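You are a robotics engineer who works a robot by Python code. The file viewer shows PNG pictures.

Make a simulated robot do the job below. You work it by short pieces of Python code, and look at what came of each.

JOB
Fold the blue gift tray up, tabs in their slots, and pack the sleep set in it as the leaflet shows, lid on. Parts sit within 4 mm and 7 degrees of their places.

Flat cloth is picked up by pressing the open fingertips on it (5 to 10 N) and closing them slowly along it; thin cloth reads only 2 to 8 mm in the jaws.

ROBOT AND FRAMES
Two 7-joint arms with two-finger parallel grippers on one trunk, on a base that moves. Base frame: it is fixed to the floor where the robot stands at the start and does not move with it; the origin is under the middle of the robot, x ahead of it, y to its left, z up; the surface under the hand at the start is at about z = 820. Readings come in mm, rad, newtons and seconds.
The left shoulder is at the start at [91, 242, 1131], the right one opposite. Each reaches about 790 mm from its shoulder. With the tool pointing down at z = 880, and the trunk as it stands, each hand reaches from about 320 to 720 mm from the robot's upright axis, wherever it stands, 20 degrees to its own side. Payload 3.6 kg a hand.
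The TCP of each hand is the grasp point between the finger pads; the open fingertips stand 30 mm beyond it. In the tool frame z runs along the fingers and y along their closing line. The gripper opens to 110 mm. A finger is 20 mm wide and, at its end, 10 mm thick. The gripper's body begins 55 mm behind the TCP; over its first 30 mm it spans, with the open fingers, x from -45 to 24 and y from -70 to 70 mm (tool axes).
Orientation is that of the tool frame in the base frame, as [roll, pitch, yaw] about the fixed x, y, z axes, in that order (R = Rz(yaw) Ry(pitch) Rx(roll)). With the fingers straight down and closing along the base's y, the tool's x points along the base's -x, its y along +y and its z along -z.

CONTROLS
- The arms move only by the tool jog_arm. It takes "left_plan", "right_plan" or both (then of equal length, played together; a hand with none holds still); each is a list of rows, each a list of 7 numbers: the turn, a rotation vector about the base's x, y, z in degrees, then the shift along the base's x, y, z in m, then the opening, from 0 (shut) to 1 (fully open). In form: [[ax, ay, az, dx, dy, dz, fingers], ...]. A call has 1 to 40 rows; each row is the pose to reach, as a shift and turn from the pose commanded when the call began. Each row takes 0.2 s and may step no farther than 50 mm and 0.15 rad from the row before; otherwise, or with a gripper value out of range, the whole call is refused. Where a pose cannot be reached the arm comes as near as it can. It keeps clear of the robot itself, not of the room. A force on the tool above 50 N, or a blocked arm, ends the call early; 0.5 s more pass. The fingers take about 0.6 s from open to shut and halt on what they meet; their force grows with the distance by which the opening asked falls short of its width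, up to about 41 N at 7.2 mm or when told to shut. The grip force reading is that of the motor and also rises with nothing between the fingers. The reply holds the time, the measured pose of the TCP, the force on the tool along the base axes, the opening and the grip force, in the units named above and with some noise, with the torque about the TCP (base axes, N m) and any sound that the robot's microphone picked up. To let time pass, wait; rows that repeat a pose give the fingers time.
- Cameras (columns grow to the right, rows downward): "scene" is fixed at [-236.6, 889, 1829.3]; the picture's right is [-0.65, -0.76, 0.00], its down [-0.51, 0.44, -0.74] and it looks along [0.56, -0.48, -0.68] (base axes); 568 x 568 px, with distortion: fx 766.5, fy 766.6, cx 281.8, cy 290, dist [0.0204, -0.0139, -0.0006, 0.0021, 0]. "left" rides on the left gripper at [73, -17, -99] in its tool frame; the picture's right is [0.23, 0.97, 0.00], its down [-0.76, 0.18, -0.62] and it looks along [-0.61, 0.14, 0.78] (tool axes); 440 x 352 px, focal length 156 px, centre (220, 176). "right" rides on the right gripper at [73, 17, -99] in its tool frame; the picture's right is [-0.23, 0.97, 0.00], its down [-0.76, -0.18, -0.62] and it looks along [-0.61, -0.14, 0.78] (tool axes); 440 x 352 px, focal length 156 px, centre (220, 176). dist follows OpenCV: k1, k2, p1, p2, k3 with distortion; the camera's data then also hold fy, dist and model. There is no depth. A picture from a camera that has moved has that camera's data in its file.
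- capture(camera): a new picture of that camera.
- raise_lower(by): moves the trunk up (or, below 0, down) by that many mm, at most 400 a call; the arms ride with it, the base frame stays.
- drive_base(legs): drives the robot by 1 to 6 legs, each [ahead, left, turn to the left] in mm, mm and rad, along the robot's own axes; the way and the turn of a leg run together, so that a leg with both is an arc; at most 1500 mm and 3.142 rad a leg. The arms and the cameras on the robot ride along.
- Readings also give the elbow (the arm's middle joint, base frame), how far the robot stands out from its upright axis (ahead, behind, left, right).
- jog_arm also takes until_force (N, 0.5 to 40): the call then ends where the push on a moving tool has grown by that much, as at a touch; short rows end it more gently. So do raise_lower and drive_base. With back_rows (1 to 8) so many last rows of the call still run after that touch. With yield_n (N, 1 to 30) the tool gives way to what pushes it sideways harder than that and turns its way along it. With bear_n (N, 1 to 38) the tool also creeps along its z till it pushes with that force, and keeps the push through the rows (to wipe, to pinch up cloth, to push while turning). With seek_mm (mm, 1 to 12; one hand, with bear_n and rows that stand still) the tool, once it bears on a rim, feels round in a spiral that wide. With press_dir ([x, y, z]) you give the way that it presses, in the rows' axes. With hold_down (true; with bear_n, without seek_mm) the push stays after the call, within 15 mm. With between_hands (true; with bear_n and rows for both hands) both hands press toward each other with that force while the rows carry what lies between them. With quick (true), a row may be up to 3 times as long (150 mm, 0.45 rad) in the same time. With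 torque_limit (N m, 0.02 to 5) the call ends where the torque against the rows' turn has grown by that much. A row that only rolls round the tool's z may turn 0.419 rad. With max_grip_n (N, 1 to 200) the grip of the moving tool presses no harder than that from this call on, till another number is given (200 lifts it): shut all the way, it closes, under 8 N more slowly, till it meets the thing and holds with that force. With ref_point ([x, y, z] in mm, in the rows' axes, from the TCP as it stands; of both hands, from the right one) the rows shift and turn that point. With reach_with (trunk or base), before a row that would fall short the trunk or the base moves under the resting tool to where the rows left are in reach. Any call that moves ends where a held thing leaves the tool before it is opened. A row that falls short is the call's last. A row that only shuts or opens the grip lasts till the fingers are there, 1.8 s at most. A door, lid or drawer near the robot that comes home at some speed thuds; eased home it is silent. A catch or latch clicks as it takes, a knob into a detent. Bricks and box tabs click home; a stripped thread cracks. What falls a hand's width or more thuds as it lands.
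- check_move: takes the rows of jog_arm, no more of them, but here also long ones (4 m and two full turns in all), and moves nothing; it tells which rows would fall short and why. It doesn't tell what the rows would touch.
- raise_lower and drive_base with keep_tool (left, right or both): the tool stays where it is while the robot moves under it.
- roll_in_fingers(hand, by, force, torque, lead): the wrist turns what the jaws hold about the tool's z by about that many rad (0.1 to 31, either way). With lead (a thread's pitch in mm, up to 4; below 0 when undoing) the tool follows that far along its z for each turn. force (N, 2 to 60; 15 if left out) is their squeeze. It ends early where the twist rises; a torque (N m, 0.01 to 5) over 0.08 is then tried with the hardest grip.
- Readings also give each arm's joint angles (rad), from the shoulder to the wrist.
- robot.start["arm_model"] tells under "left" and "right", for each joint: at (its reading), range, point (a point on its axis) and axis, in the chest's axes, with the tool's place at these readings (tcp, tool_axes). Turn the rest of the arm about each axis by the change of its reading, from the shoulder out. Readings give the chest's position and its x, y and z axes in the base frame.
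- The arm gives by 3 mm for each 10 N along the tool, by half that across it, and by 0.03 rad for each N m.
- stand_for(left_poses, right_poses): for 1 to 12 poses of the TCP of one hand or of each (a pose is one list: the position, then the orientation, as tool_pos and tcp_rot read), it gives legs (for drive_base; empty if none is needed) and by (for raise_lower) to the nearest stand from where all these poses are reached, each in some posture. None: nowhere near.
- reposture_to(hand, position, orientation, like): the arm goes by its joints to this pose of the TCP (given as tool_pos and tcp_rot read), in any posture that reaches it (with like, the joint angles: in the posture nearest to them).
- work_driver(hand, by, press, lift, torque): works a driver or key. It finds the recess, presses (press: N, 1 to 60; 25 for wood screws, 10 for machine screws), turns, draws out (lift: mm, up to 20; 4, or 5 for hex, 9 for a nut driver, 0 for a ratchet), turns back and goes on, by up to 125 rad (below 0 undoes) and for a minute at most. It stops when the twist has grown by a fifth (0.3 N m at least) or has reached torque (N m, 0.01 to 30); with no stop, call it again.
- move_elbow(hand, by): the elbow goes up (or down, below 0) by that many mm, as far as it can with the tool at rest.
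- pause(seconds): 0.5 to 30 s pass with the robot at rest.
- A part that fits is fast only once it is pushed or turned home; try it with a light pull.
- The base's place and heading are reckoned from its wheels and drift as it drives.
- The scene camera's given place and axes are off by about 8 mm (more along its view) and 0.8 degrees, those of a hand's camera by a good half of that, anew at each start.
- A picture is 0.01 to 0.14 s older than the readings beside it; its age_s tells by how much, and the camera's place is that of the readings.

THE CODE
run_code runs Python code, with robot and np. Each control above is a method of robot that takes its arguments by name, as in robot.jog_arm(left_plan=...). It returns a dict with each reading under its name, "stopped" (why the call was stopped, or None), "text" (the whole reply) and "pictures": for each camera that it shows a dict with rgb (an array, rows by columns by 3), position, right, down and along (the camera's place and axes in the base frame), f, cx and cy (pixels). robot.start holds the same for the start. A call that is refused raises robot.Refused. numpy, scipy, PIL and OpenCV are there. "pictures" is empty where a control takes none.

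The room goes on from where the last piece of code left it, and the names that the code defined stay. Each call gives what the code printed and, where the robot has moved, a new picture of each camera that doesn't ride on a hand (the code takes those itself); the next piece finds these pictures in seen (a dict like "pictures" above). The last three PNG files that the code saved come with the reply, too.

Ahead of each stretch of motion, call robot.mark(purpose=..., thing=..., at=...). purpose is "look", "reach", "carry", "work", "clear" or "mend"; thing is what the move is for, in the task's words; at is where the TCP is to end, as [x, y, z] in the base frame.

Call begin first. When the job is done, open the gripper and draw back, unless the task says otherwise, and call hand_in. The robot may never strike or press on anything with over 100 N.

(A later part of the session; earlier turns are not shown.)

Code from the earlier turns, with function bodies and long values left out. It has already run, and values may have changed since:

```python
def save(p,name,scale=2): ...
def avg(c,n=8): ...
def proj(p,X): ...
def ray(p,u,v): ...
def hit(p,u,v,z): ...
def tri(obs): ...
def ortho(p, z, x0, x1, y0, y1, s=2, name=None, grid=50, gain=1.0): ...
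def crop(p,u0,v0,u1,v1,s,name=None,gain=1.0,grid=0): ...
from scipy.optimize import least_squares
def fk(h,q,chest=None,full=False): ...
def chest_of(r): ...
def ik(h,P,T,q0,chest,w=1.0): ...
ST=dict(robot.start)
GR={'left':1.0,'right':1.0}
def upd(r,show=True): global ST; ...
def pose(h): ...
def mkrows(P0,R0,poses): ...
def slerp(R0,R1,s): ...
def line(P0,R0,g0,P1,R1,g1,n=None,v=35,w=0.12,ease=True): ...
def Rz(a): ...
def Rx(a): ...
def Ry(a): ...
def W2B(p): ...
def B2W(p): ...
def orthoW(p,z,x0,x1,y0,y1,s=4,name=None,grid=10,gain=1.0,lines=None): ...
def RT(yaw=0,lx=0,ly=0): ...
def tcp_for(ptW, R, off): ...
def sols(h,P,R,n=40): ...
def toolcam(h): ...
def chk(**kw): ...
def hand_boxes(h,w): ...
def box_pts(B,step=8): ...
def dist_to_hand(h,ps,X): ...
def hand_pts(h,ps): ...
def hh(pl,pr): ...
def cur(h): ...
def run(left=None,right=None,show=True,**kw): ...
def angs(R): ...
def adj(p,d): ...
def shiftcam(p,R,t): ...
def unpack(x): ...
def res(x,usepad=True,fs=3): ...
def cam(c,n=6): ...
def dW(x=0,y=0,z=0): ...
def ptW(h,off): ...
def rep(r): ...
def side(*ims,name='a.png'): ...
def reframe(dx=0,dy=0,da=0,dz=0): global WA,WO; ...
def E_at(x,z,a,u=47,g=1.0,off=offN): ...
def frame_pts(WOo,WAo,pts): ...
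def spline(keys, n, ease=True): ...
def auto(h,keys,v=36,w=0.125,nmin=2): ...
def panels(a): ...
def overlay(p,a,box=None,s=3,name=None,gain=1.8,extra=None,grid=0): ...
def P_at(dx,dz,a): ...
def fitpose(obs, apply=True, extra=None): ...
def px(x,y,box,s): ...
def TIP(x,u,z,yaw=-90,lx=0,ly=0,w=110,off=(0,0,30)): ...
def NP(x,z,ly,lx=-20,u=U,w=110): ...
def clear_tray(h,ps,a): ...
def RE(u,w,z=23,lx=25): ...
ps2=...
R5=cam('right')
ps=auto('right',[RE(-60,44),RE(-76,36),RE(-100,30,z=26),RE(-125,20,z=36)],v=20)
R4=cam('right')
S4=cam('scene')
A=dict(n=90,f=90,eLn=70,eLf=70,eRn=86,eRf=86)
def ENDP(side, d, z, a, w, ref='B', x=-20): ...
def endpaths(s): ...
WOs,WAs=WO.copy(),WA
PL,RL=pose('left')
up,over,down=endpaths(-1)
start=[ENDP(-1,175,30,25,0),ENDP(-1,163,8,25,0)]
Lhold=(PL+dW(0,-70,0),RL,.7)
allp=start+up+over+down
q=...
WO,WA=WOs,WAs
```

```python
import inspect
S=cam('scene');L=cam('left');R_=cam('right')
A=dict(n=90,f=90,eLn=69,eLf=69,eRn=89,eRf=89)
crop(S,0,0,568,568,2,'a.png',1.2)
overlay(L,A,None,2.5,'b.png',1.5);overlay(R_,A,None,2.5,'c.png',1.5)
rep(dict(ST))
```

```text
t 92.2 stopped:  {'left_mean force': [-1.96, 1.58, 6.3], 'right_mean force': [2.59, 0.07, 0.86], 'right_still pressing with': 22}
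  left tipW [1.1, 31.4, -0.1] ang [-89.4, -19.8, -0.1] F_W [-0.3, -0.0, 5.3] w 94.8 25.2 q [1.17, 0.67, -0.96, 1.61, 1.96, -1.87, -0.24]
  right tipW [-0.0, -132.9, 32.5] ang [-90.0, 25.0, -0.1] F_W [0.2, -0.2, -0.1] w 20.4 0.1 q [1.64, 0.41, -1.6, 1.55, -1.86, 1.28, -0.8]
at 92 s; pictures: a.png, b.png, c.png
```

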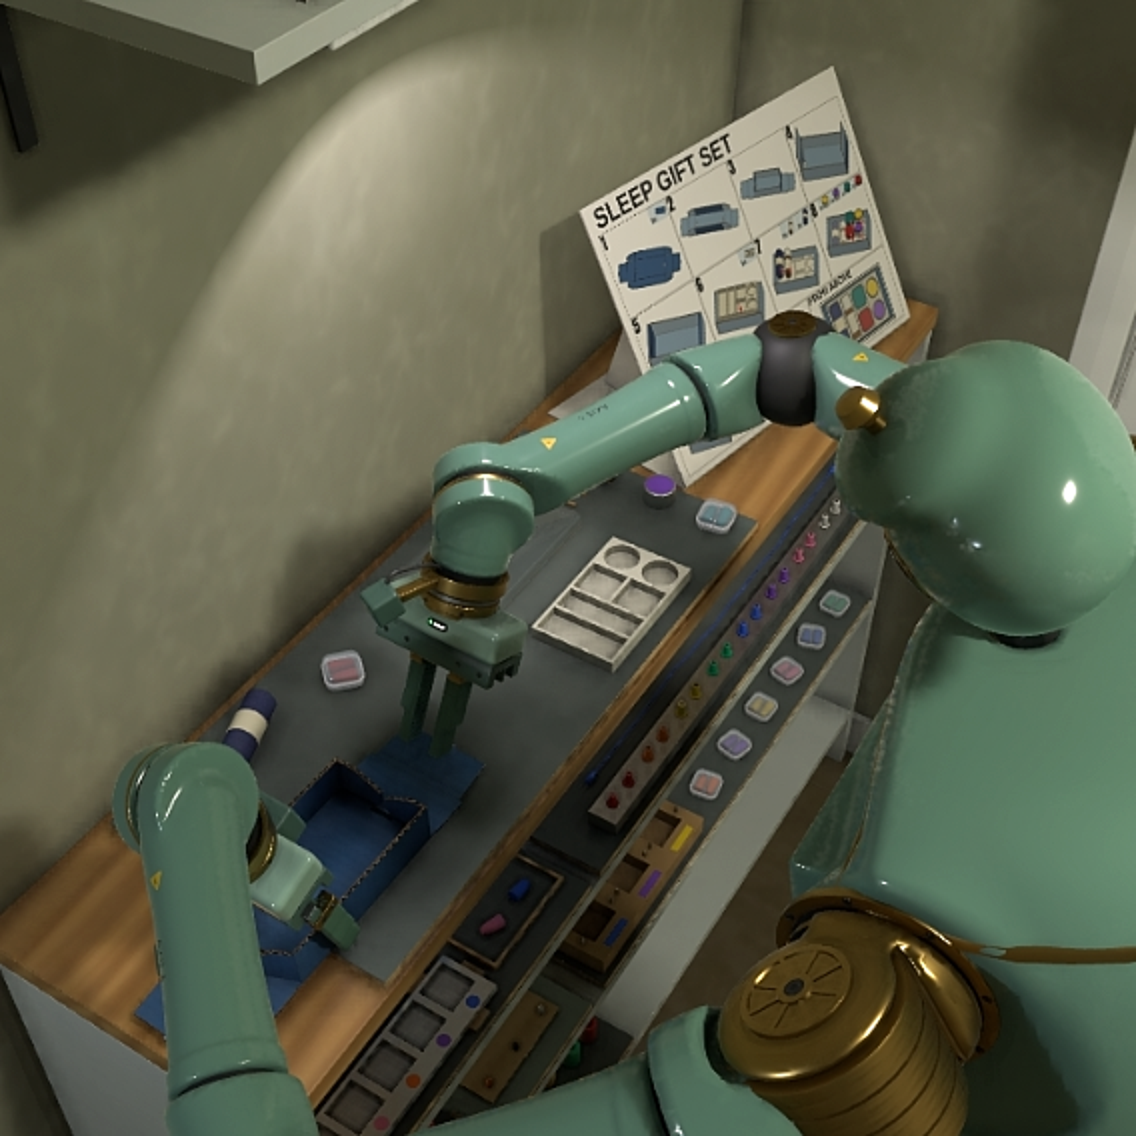

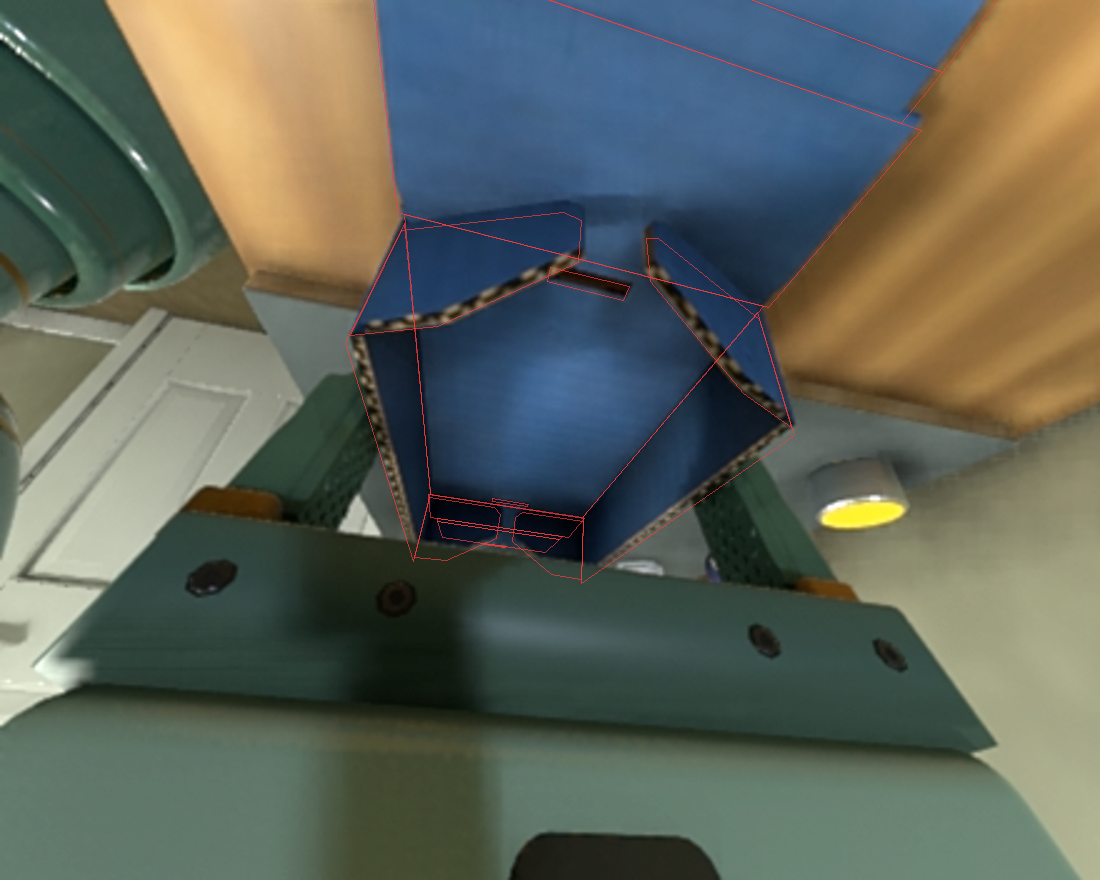

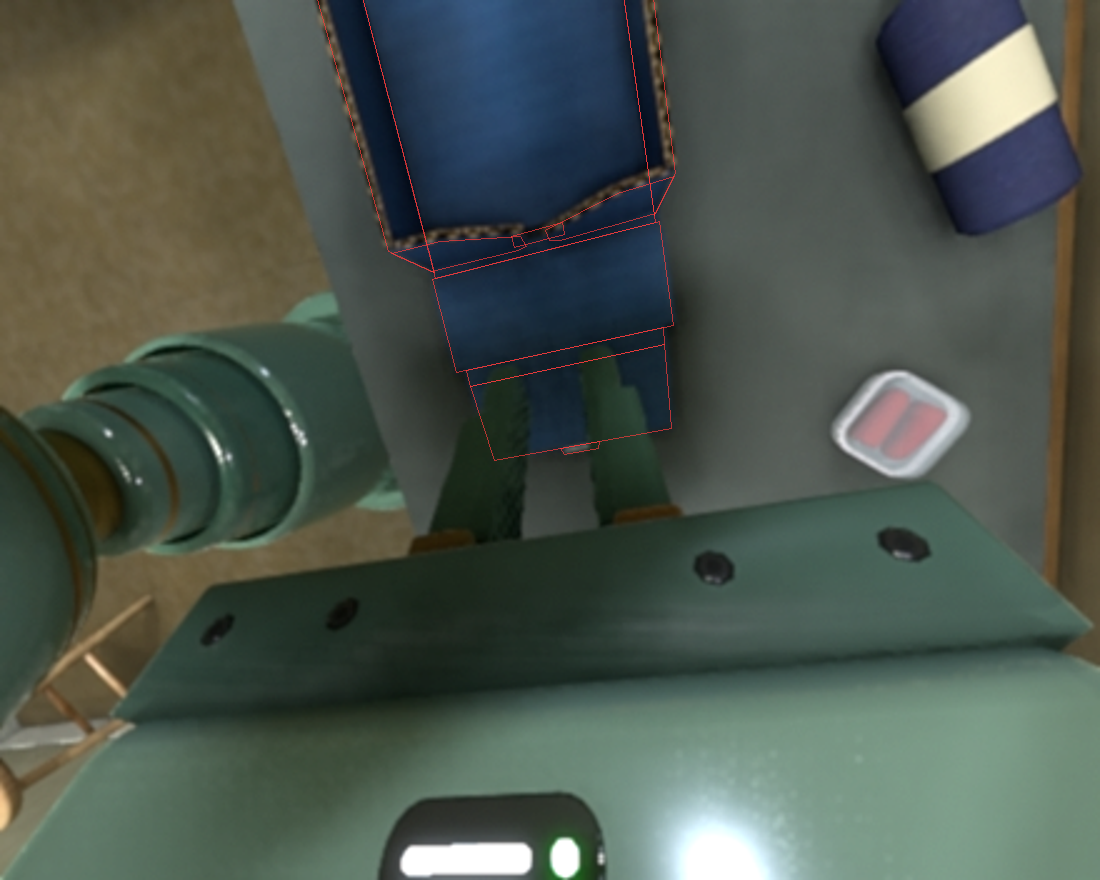

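```python
PL,RL=pose('left');WO_a,WA_a=WO.copy(),WA
# target poses in the future frame
reframe(0,-70,0)
k1=ENDP(-1,180,36,25,0);k2=ENDP(-1,172,16,25,0)
WO,WA=WO_a.copy(),WA_a
pr=auto('right',[k1,k2]);n=len(pr);print(n)
pl=[]
for i in range(1,n+1):
    s=np.clip((i-1)/(n-2),0,1);s=s*s*(3-2*s);z=np.clip(i/5,0,1);z=z*z*(3-2*z)
    s=np.clip((i-3)/(n-4),0,1);s=s*s*(3-2*s)
    pl.append((PL+dW(0,-70*s,18.5*z),RL,0.7))
for a,b in zip(pl,pr):
    d=(a[0]-PL)@Rz(WA);WO=WO_a+(a[0]-PL)
    print(d.round(0),clear_tray('right',[b],A),hh(a,b),end=' | ');WO=WO_a.copy()
chk(left=pl,right=pr)
```

```text
23
[0. 0. 2.] [29.0] 137.5 | [0. 0. 7.] [20.5] 143.7 | [ 0.  0. 12.] [16.2] 151.0 | [-0. -1. 17.] [16.3] 159.2 | [-0. -2. 18.] [18.6] 168.4 | [ 0. -5. 18.] [22.0] 178.1 | [ 0. -8. 18.] [25.1] 187.7 | [ -0. -12.  18.] [28.4] 196.2 | [  0. -17.  18.] [31.9] 197.9 | [ -0. -22.  18.] [34.8] 199.1 | [  0. -27.  18.] [36.7] 199.7 | [ -0. -32.  18.] [37.4] 199.5 | [ -0. -38.  18.] [36.8] 198.8 | [  0. -43.  18.] [35.3] 197.4 | [  0. -48.  18.] [33.2] 195.4 | [ -0. -53.  18.] [30.6] 193.0 | [ -0. -58.  18.] [28.0] 190.3 | [  0. -62.  18.] [25.6] 187.6 | [  0. -65.  18.] [23.5] 184.9 | [ -0. -68.  18.] [22.0] 182.7 | [  0. -69.  18.] [18.1] 179.7 | [  0. -70.  18.] [8.8] 174.7 | [  0. -70.  18.] [4.3] 170.9 | every row is in reach
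at 92 s; pictures: scene
```

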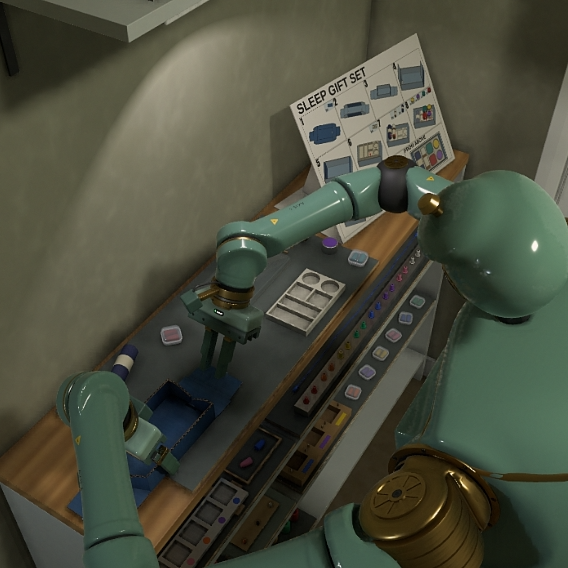

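```python
reframe(0,-70,0)
k1=ENDP(-1,181,36,25,0);k2=ENDP(-1,174,10,25,0)
WO,WA=WO_a.copy(),WA_a
pr=auto('right',[k1,k2]);n=len(pr)
pl=[]
for i in range(1,n+1):
    z=np.clip(i/5,0,1);z=z*z*(3-2*z)
    s=np.clip((i-3)/(n-5),0,1);s=s*s*(3-2*s)
    pl.append((PL+dW(0,-70*s,18.5*z),RL,0.7))
robot.mark(purpose='reach',thing='right end wall of the blue gift tray',at=k2[0].tolist())
r=run(left=pl,right=pr)
d=(pose('left')[0]-PL)@Rz(WA);print(d)
reframe(0,-70,0)
WO_b=WO.copy()
S=cam('scene');L=cam('left');R_=cam('right')
WO=WO_b+[0,0,d[2]]
overlay(S,A,(60,320,300,560),4,'a.png',1.5)
overlay(L,A,None,2.5,'b.png',1.5);overlay(R_,A,None,2.5,'c.png',1.5)
WO=WO_b.copy()
```

```text
t 97.9 stopped:  {}
  left tipW [-0.9, -40.1, 18.2] ang [-89.5, -19.9, -0.0] F_W [-0.5, -0.5, 0.1] w 94.8 25.3 q [1.25, 0.53, -1.04, 1.61, 1.94, -1.87, -0.07]
  right tipW [-18.9, -254.3, 6.8] ang [0.0, 25.0, -0.1] F_W [0.6, -0.1, -0.4] w 0.0 31.9 q [1.66, 0.76, -1.71, 1.77, -1.77, 1.17, -2.49]
[ -1.87760455 -71.35379879  18.3       ]
at 98 s; pictures: scene, a.png, b.png, c.png
```

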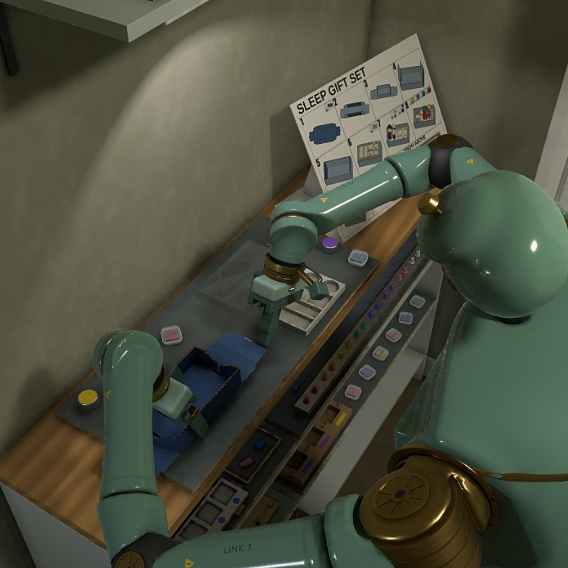

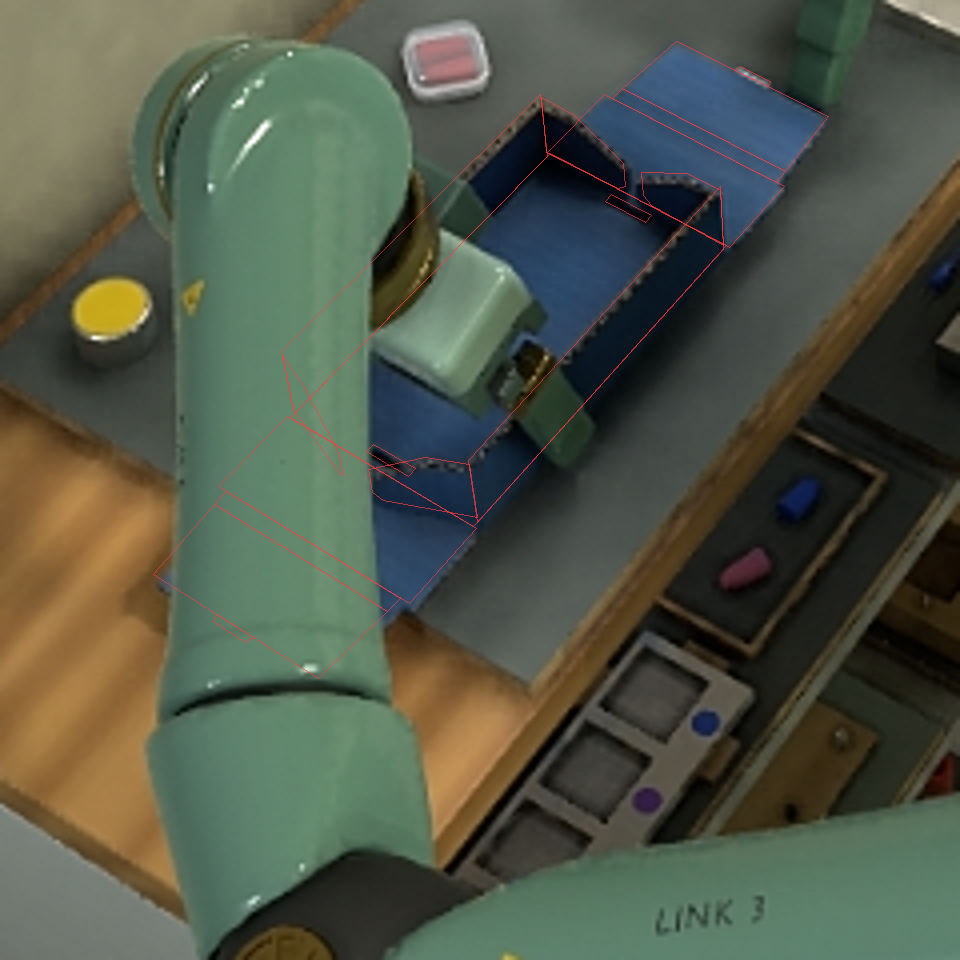

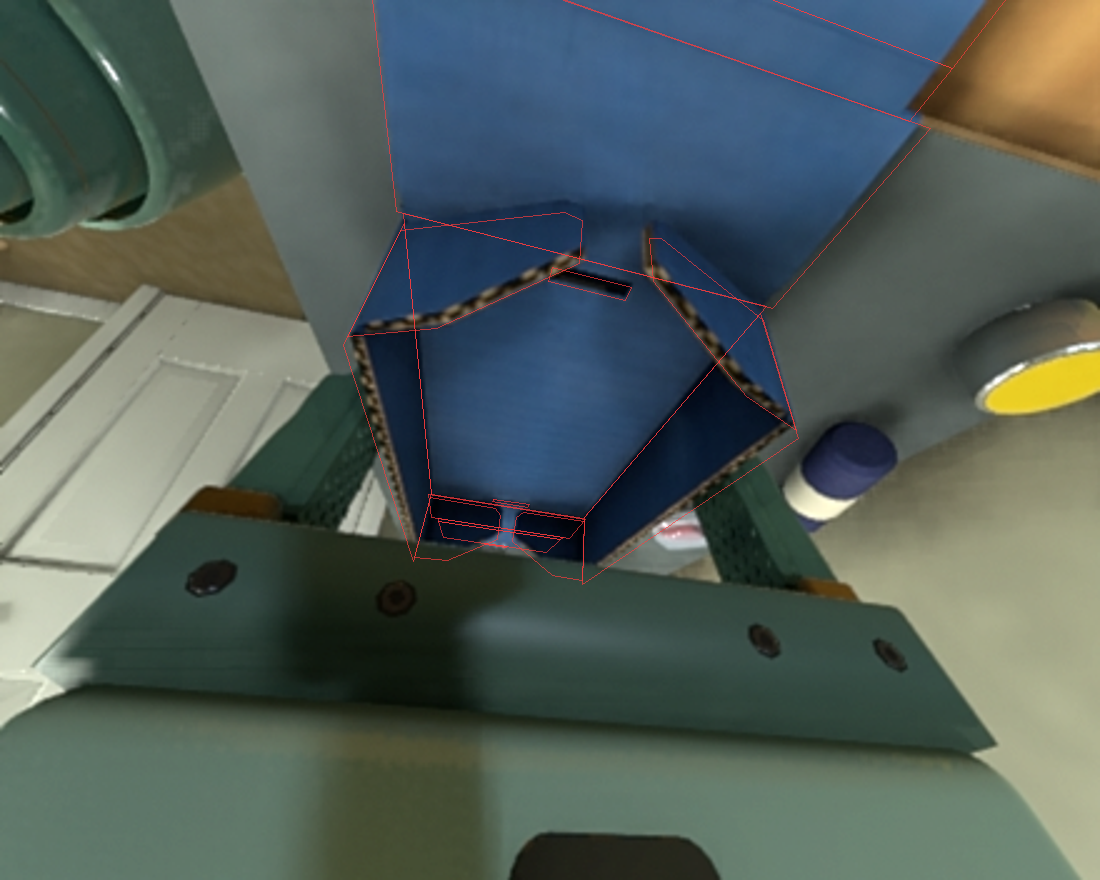

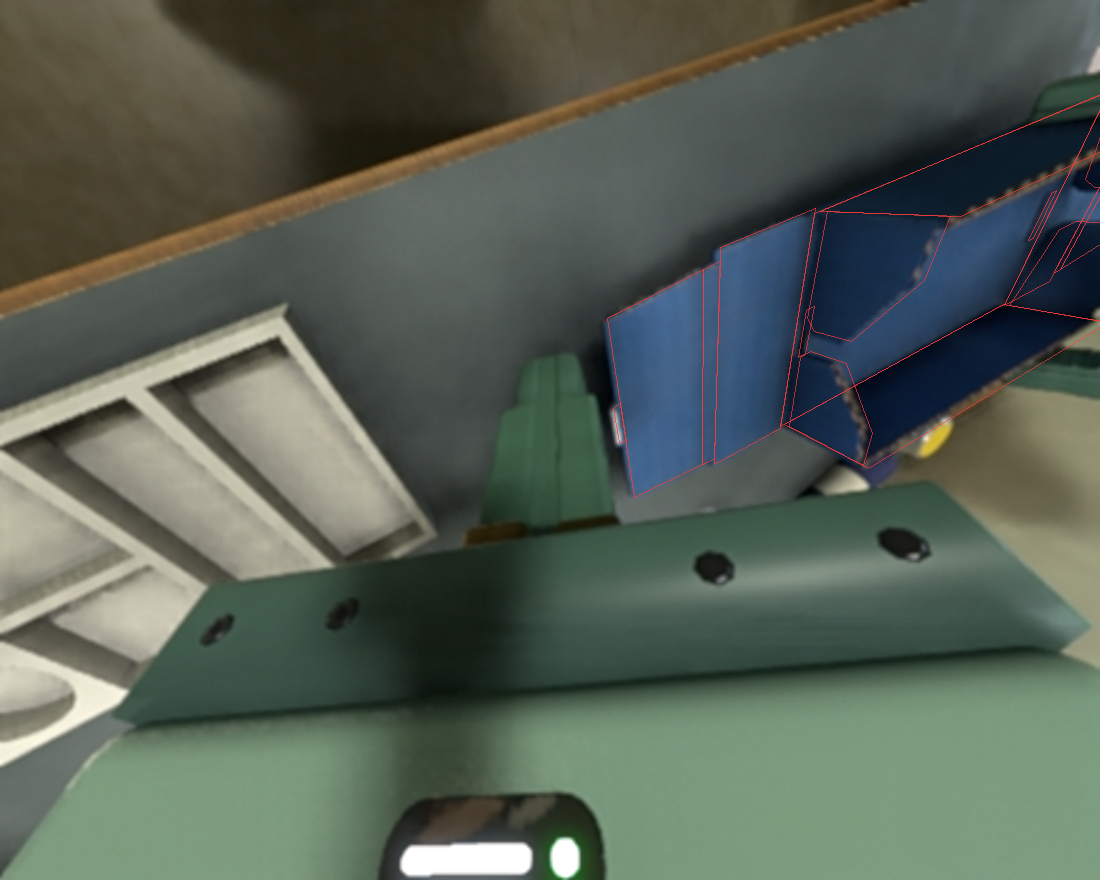

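```python
reframe(-0.8,-0.7,0)
up,over,down=endpaths(-1)
keys=[ENDP(-1,167,8,25,0),ENDP(-1,163,8,25,0),ENDP(-1,162,8.5,25,0),ENDP(-1,161,9.5,25,0),ENDP(-1,160,11,25,0),ENDP(-1,159,14,25,0),ENDP(-1,157,19.6,25,0),ENDP(-1,154.3,26,25,4),ENDP(-1,151,31.7,25,8),ENDP(-1,145,40,25,16)]
P1,R1=pose('left')
zs=[0,0,-4,-11,-17.5,-21,-22.5,-22.5,-22.5,-22.5]
pl=[(P1+[0,0,z],R1,0.7) for z in zs]
robot.mark(purpose='work',thing='right end wall of the blue gift tray',at=keys[-1][0].tolist())
r=run(left=pl,right=keys)
S=cam('scene');L=cam('left');R_=cam('right')
A['R']=(28,8,7)
overlay(S,A,(60,320,300,560),4,'a.png',1.5)
overlay(R_,A,(180,40,440,260),4,'c.png',1.7)
```

```text
t 100.4 stopped:  {}
  left tipW [0.6, 31.5, 1.7] ang [-89.7, -19.9, -0.2] F_W [0.5, 1.9, 12.1] w 94.7 24.6 q [1.21, 0.53, -1.03, 1.6, 1.89, -1.84, -0.12]
  right tipW [-21.3, -159.6, 30.1] ang [0.1, 24.7, -0.1] F_W [-0.4, -1.3, -1.0] w 16.0 0.1 q [1.7, 0.71, -1.7, 1.78, -1.78, 1.21, -2.43]
at 100 s; pictures: scene, a.png, c.png
```

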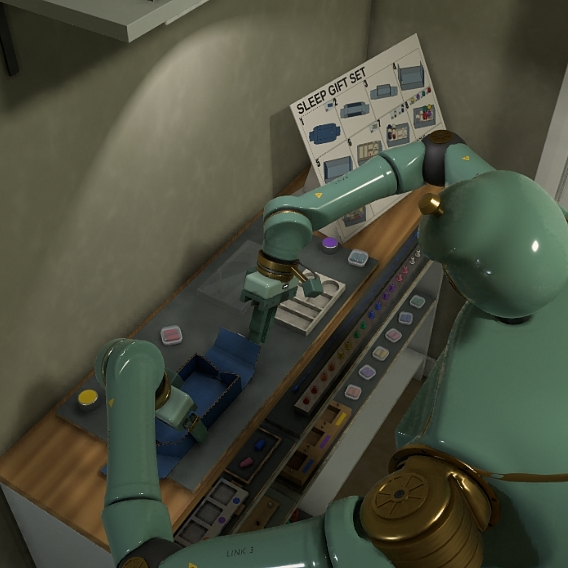

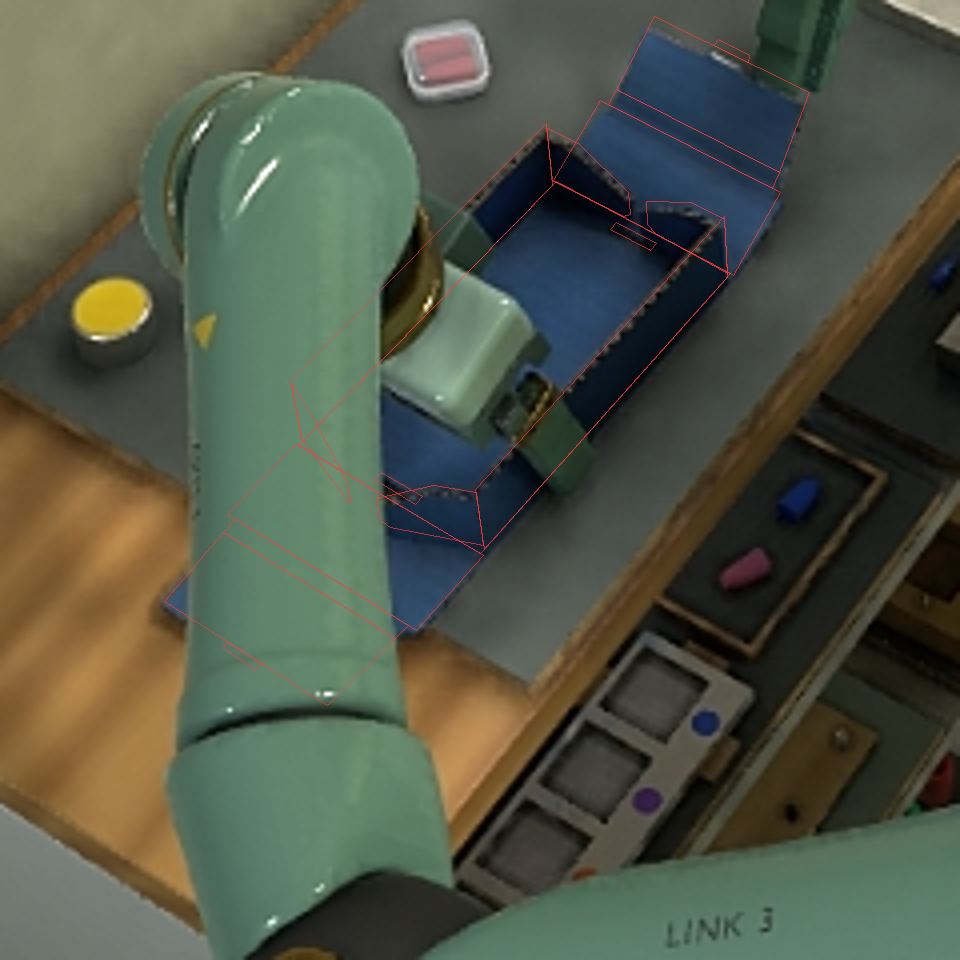

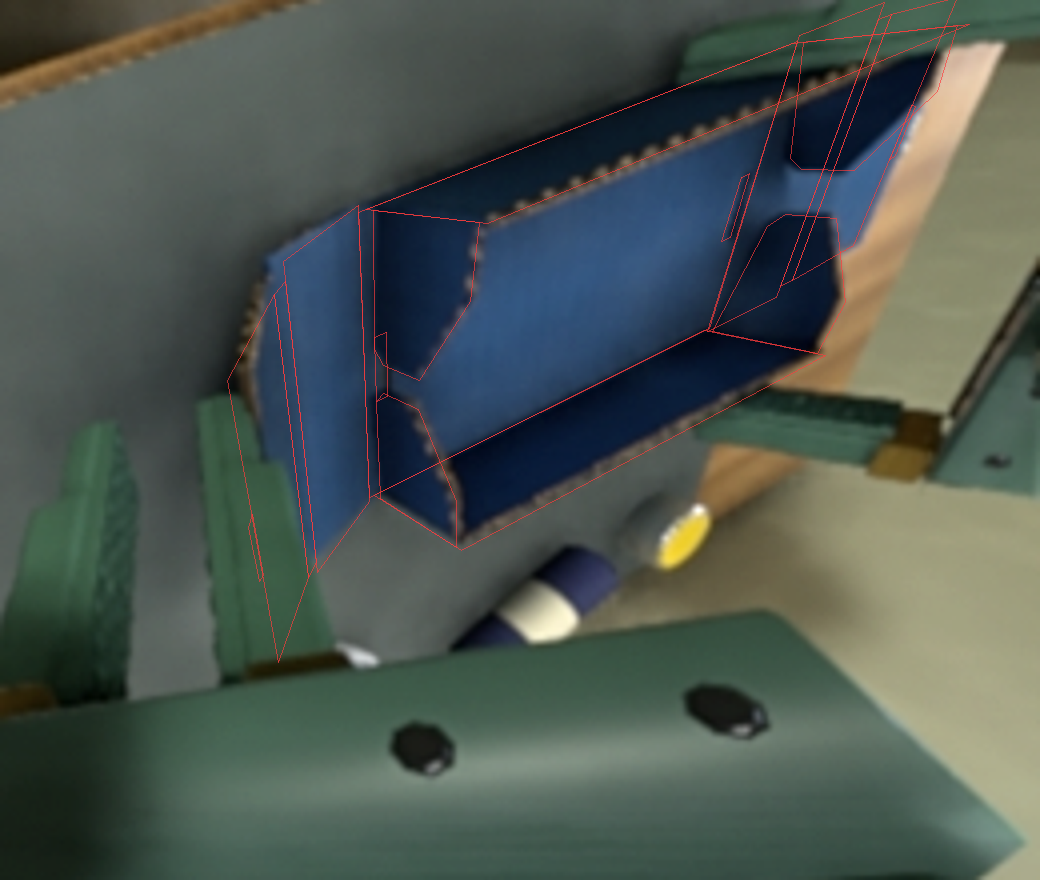

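```python
def fingerpolys(h):
    P,R=pose(h);w=ST[h+'_width'];out=[]
    for s in(1,-1):
        out.append(np.array([B2W(P+R@np.array([x,s*y,30])) for x,y in[(-10,w/2),(10,w/2),(10,w/2+10),(-10,w/2+10)]]))
        out.append(np.array([B2W(P+R@np.array([x,s*(w/2+10),z])) for x,z in[(-10,30),(10,30),(10,2),(-10,2)]]))
    return out
A['R']=(21,14,14)
crop(S,200,320,280,400,12,'a.png',1.6,5)
crop(R_,200,80,300,200,9,'b.png',2.0,10)
overlay(R_,A,(200,80,300,200),9,'c.png',2.0,extra=fingerpolys('right'))
print(panels(A)['R2'])
```

```text
[[ -43.         -126.07728137   18.34975304]
 [  43.         -126.07728137   18.34975304]
 [  40.5        -149.69540641   45.51929792]
 [ -40.5        -149.69540641   45.51929792]]
at 100 s; pictures: a.png, b.png, c.png
```

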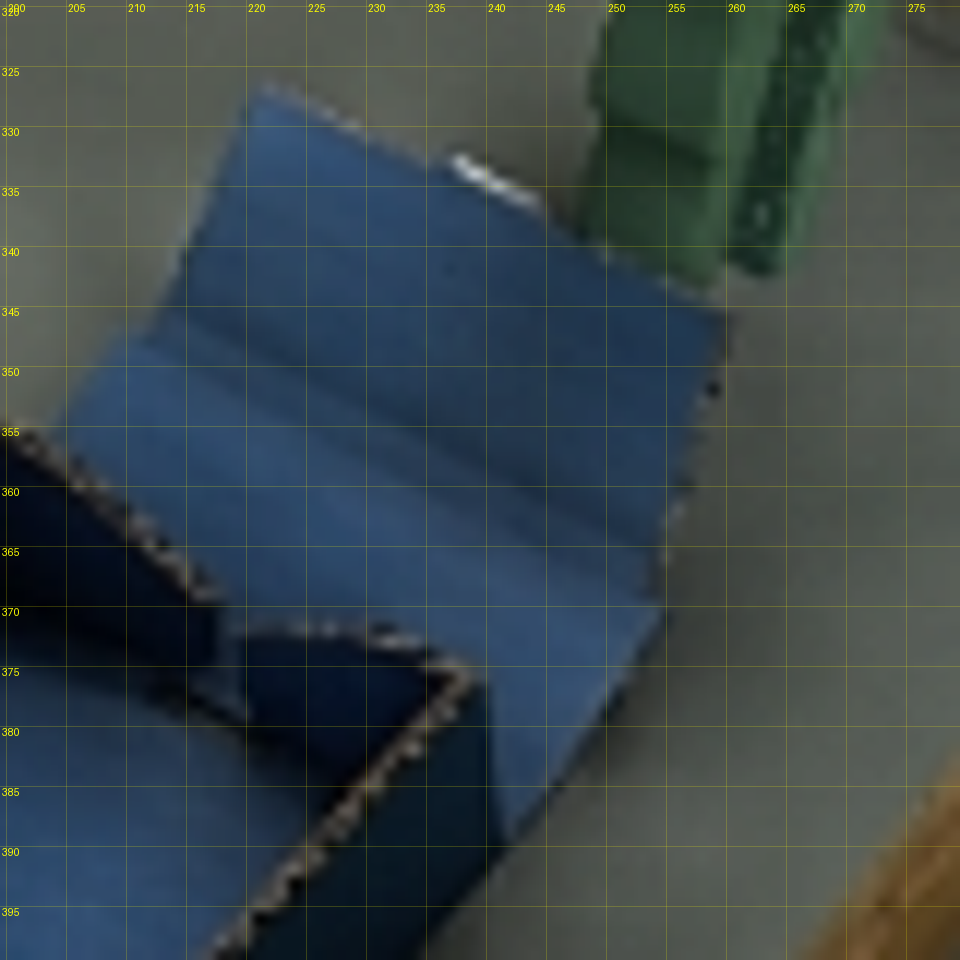

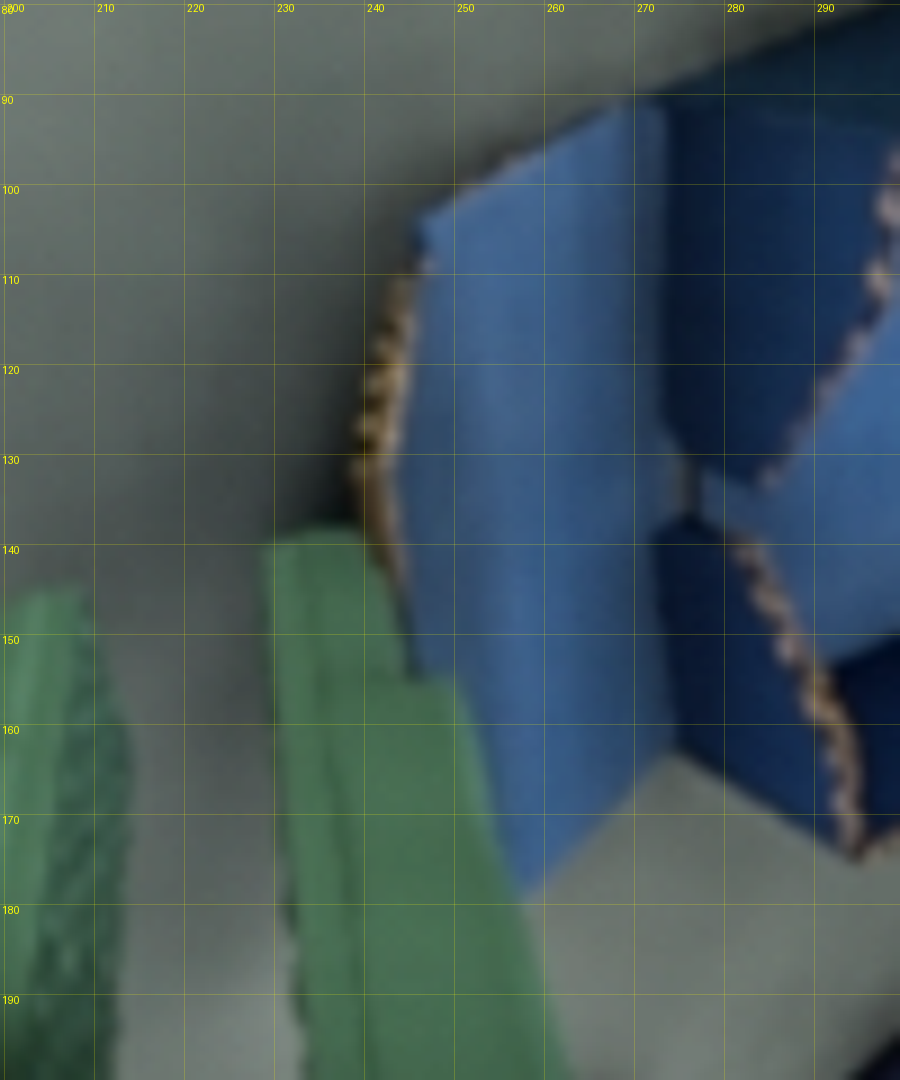

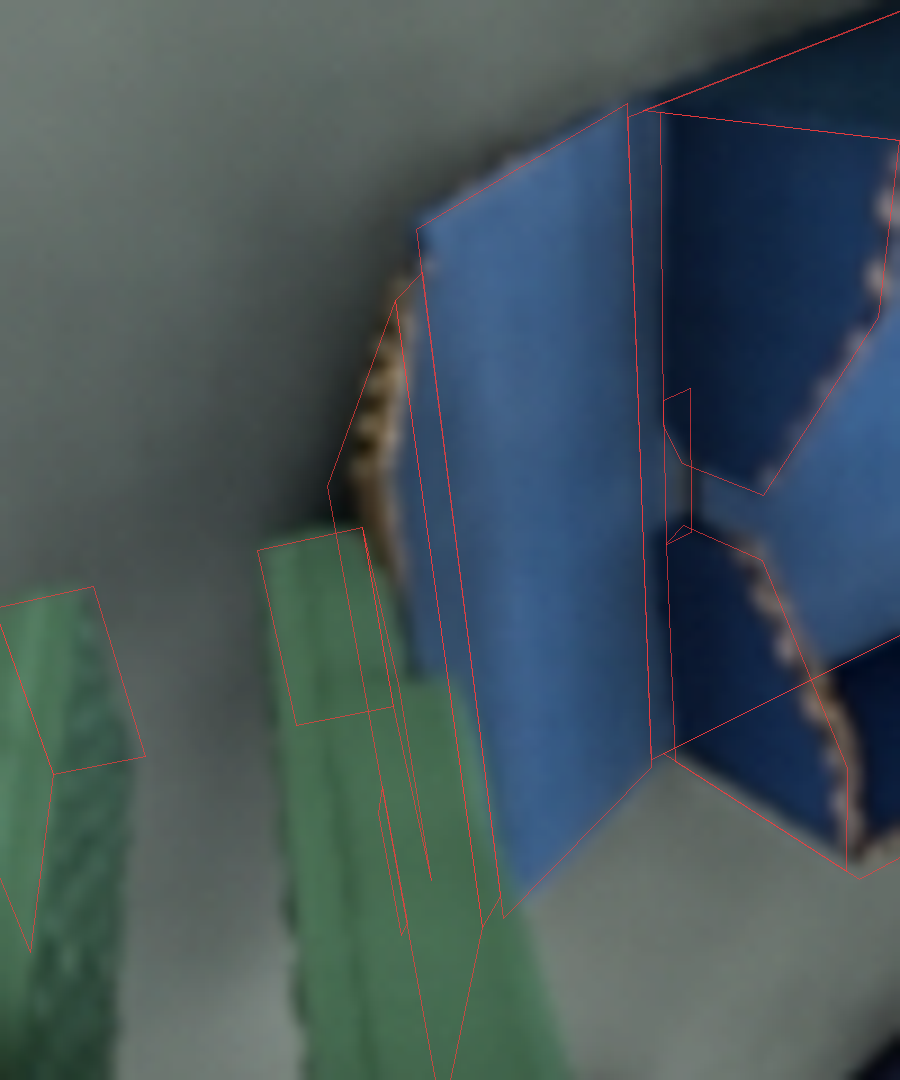

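```python
def fitend(e,obs,x0,pose_free=True):
    # obs: (pic,(u,v),panel index,corner index)
    def f(x):
        a=dict(A);a[e]=tuple(x[:3]);P=panels(a)
        return np.concatenate([proj(p,W2B((P[e+str(i)][c]+[x[3],x[4],0])[None]))[0]-uv for p,uv,i,c in obs]+[[(x[1]-x[2])*.05,x[3]*.5,x[4]*.5]])
    s=least_squares(f,list(x0)+[0,0]);print(s.x.round(1),s.fun.round(1).tolist())
    a=dict(A);a[e]=tuple(s.x[:3]);P=panels(a);print([P[e+str(i)][2][1:].round(1).tolist() for i in range(3)]);return tuple(s.x[:3])
A['R']=fitend('R',[(S,(220.8,327),2,2),(S,(260.5,346),2,3),(S,(209,347.5),0,2),(S,(254.5,370.5),0,3),(R_,(246,103.5),0,3),(R_,(257.5,179.5),0,2),(R_,(242.5,131.5),2,3),(R_,(274,163),0,1)],(20,15,15))
print(ptW('right',(0,18,30)))
```

```text
[17.7 18.4 18.7 -0.1  3.4] [0.3, -0.6, -0.7, -0.4, 0.7, -0.1, 0.1, -0.1, 0.9, 0.1, -1.4, 0.3, -0.1, -0.7, -0.2, 0.7, -0.0, -0.1, 1.7]
[[-121.1, 12.2], [-126.8, 16.3], [-147.5, 45.7]]
[ -21.38656158 -143.22944893   37.60504187]
at 100 s; pictures: none, as the robot has not moved
```

```python
rs=[robot.capture(camera='right') for i in range(8)]
print(rs[0].keys())
for r in rs:
    if 'right_tool_pos' in r: print(r['right_tool_pos'],r['right_tcp_rot'],r['right_ft_force'],r['left_tool_pos'])
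    else: print(r['pictures']['right']['position'])
print(ST['right_tool_pos'],keys[-1][0])
```

```text
dict_keys(['stopped', 'text', 'taken', 'pictures'])
[405.1 280.8 987.7]
[405.1 280.8 987.7]
[405.1 280.8 987.7]
[405.1 280.8 987.7]
[405.1 280.8 987.7]
[405.1 280.8 987.7]
[405.1 280.8 987.7]
[405.1 280.8 987.7]
[470.1, 326.6, 889.6] [471.95189259 325.18467167 891.8578547 ]
at 100 s; pictures: none, as the robot has not moved
```

```python
CMD={}
def meas_cmd(h):
    P,R=pose(h);F=np.array(ST[h+'_ft_force'],float)
    F=F*max(0,1-1.0/max(np.linalg.norm(F),1e-6))
    return P-0.45*F,R
def setcmd(h,tgt=None,k=0.35):
    P,R=meas_cmd(h)
    if tgt is None or np.linalg.norm(tgt[0]-P)>6: CMD[h]=(P,R)
    else: CMD[h]=(tgt[0]+(P-tgt[0])*k,slerp(tgt[1],R,k))
def cur(h): return (*CMD[h],GR[h])
def run(left=None,right=None,show=True,**kw):
    plans={}
    for h,ps in(('left',left),('right',right)):
        if ps is not None: plans[h+'_plan']=mkrows(*CMD[h],ps)
    r=robot.jog_arm(**plans,**kw);upd(r,False)
    odd=bool(r.get('stopped')) or any(k in kw for k in('bear_n','yield_n','seek_mm'))
    for h,ps in(('left',left),('right',right)):
        if ps is not None: GR[h]=ps[-1][2];setcmd(h,None if odd else ps[-1])
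    if show: rep(r)
    return r
def chk(**kw):
    r=robot.check_move(**{h+'_plan':mkrows(*CMD[h],ps) for h,ps in kw.items()});print(r['text'])
setcmd('right',keys[-1],0.5);setcmd('left',pl[-1],0.0)
ps=up[3:]
robot.mark(purpose='work',thing='right end wall of the blue gift tray',at=ps[-1][0].tolist())
r=run(right=ps)
S=cam('scene');L=cam('left');R_=cam('right')
A['R']=(75,20,20)
overlay(S,A,(140,280,300,440),6,'a.png',1.5)
overlay(R_,A,(160,40,400,260),4,'c.png',1.9,extra=fingerpolys('right'),grid=20)
```

```text
t 102.8 stopped:  {}
  left tipW [0.5, 31.4, 1.7] ang [-89.9, -20.1, -0.1] F_W [-0.3, 2.6, 10.6] w 94.7 24.8 q [1.21, 0.53, -1.03, 1.6, 1.89, -1.84, -0.12]
  right tipW [-21.9, -108.2, 59.0] ang [-0.1, 19.2, 0.1] F_W [1.0, -1.3, 2.0] w 29.6 0.0 q [1.8, 0.51, -1.71, 1.71, -1.82, 1.33, -2.32]
at 103 s; pictures: scene, a.png, c.png
```

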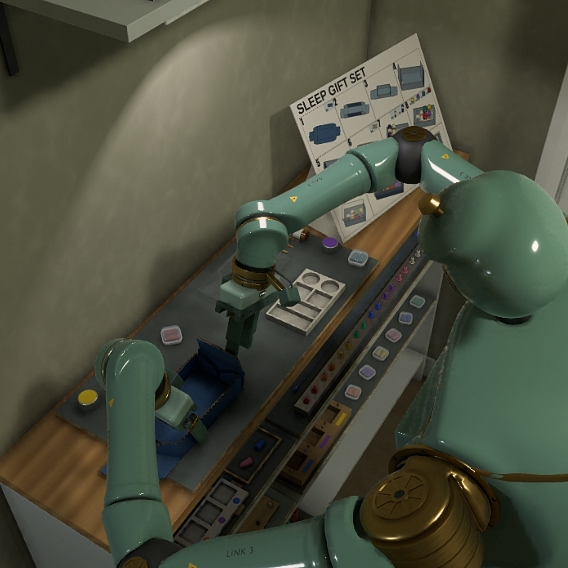

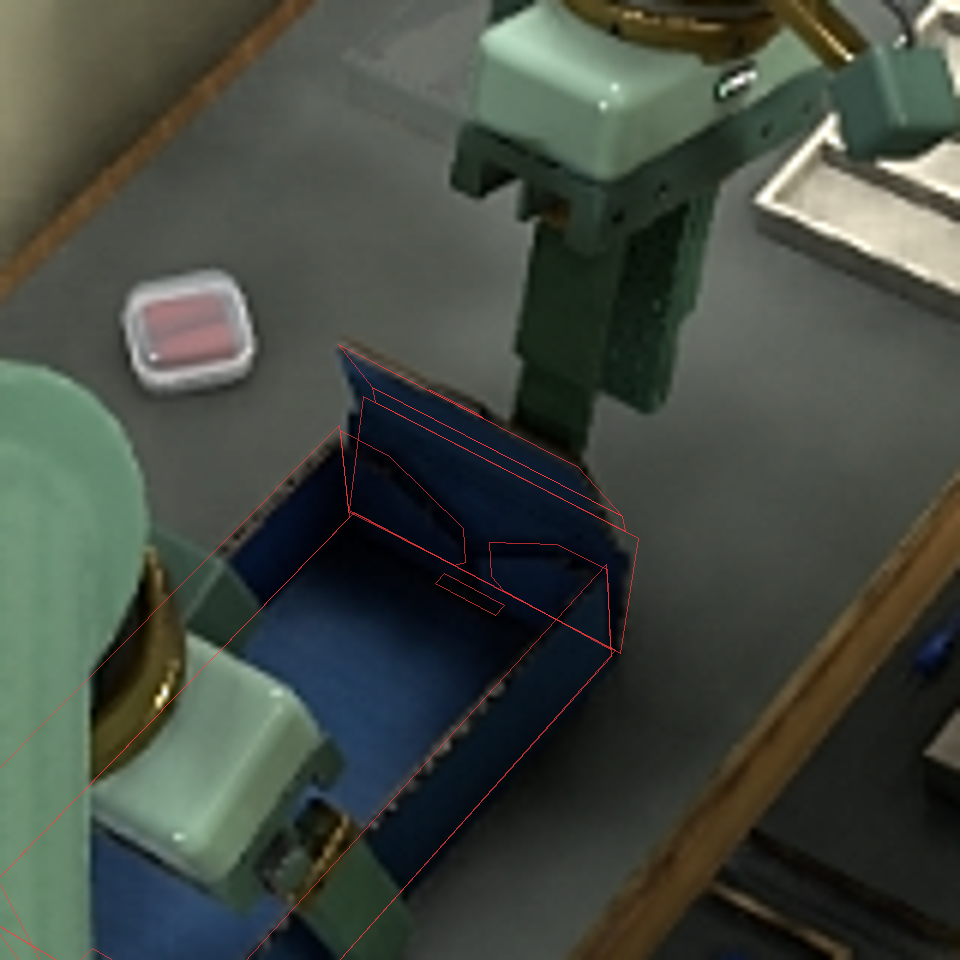

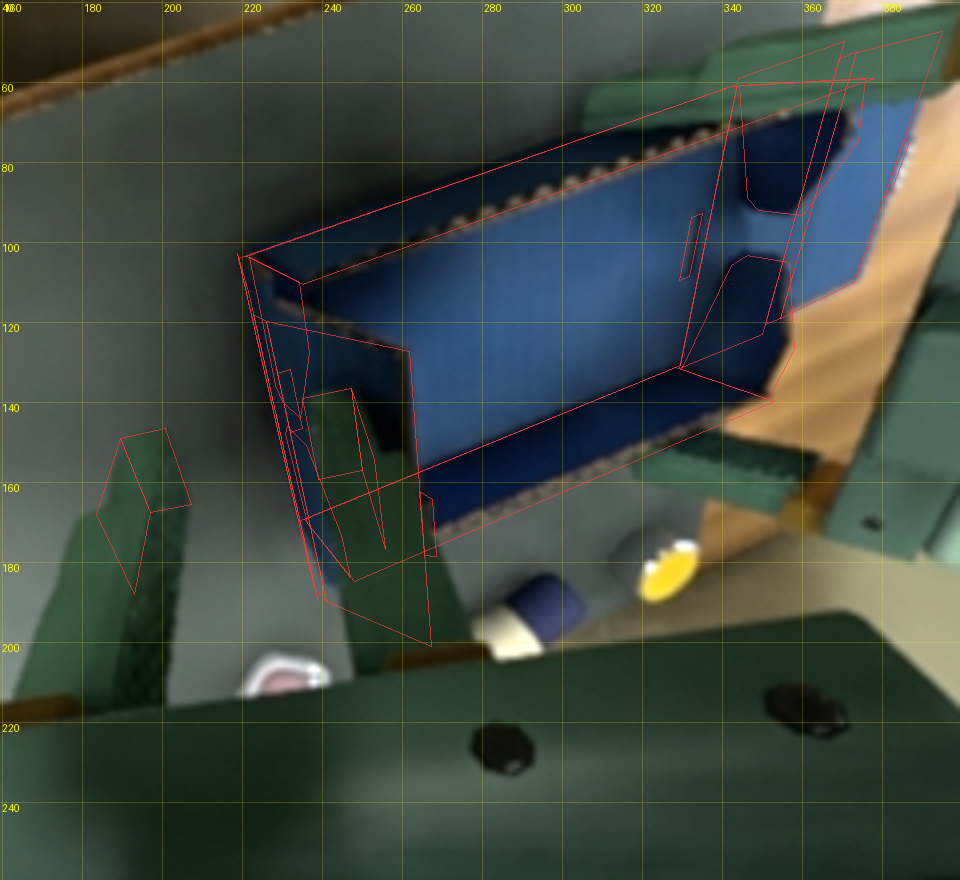

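```python
ps=over+down[:1]
robot.mark(purpose='work',thing='right end flap of the blue gift tray',at=ps[-1][0].tolist())
r=run(right=ps)
S=cam('scene');L=cam('left');R_=cam('right')
A['R']=(90,65,65)
overlay(S,A,(140,280,300,440),6,'a.png',1.8)
overlay(R_,A,(140,20,380,240),4,'c.png',2.2,extra=fingerpolys('right'),grid=20)
crop(L,160,170,280,240,8,'b.png',2.5)
```

```text
t 104.5 stopped:  {}
  left tipW [0.5, 31.4, 1.6] ang [-89.9, -20.1, -0.1] F_W [1.4, 2.0, 11.0] w 94.7 24.2 q [1.21, 0.53, -1.03, 1.6, 1.89, -1.84, -0.12]
  right tipW [-17.5, -71.4, 27.1] ang [0.1, 6.0, -0.2] F_W [0.2, 0.0, 3.4] w 28.2 0.3 q [1.84, 0.23, -1.83, 1.52, -1.88, 1.46, -2.27]
at 105 s; pictures: scene, a.png, c.png, b.png
```

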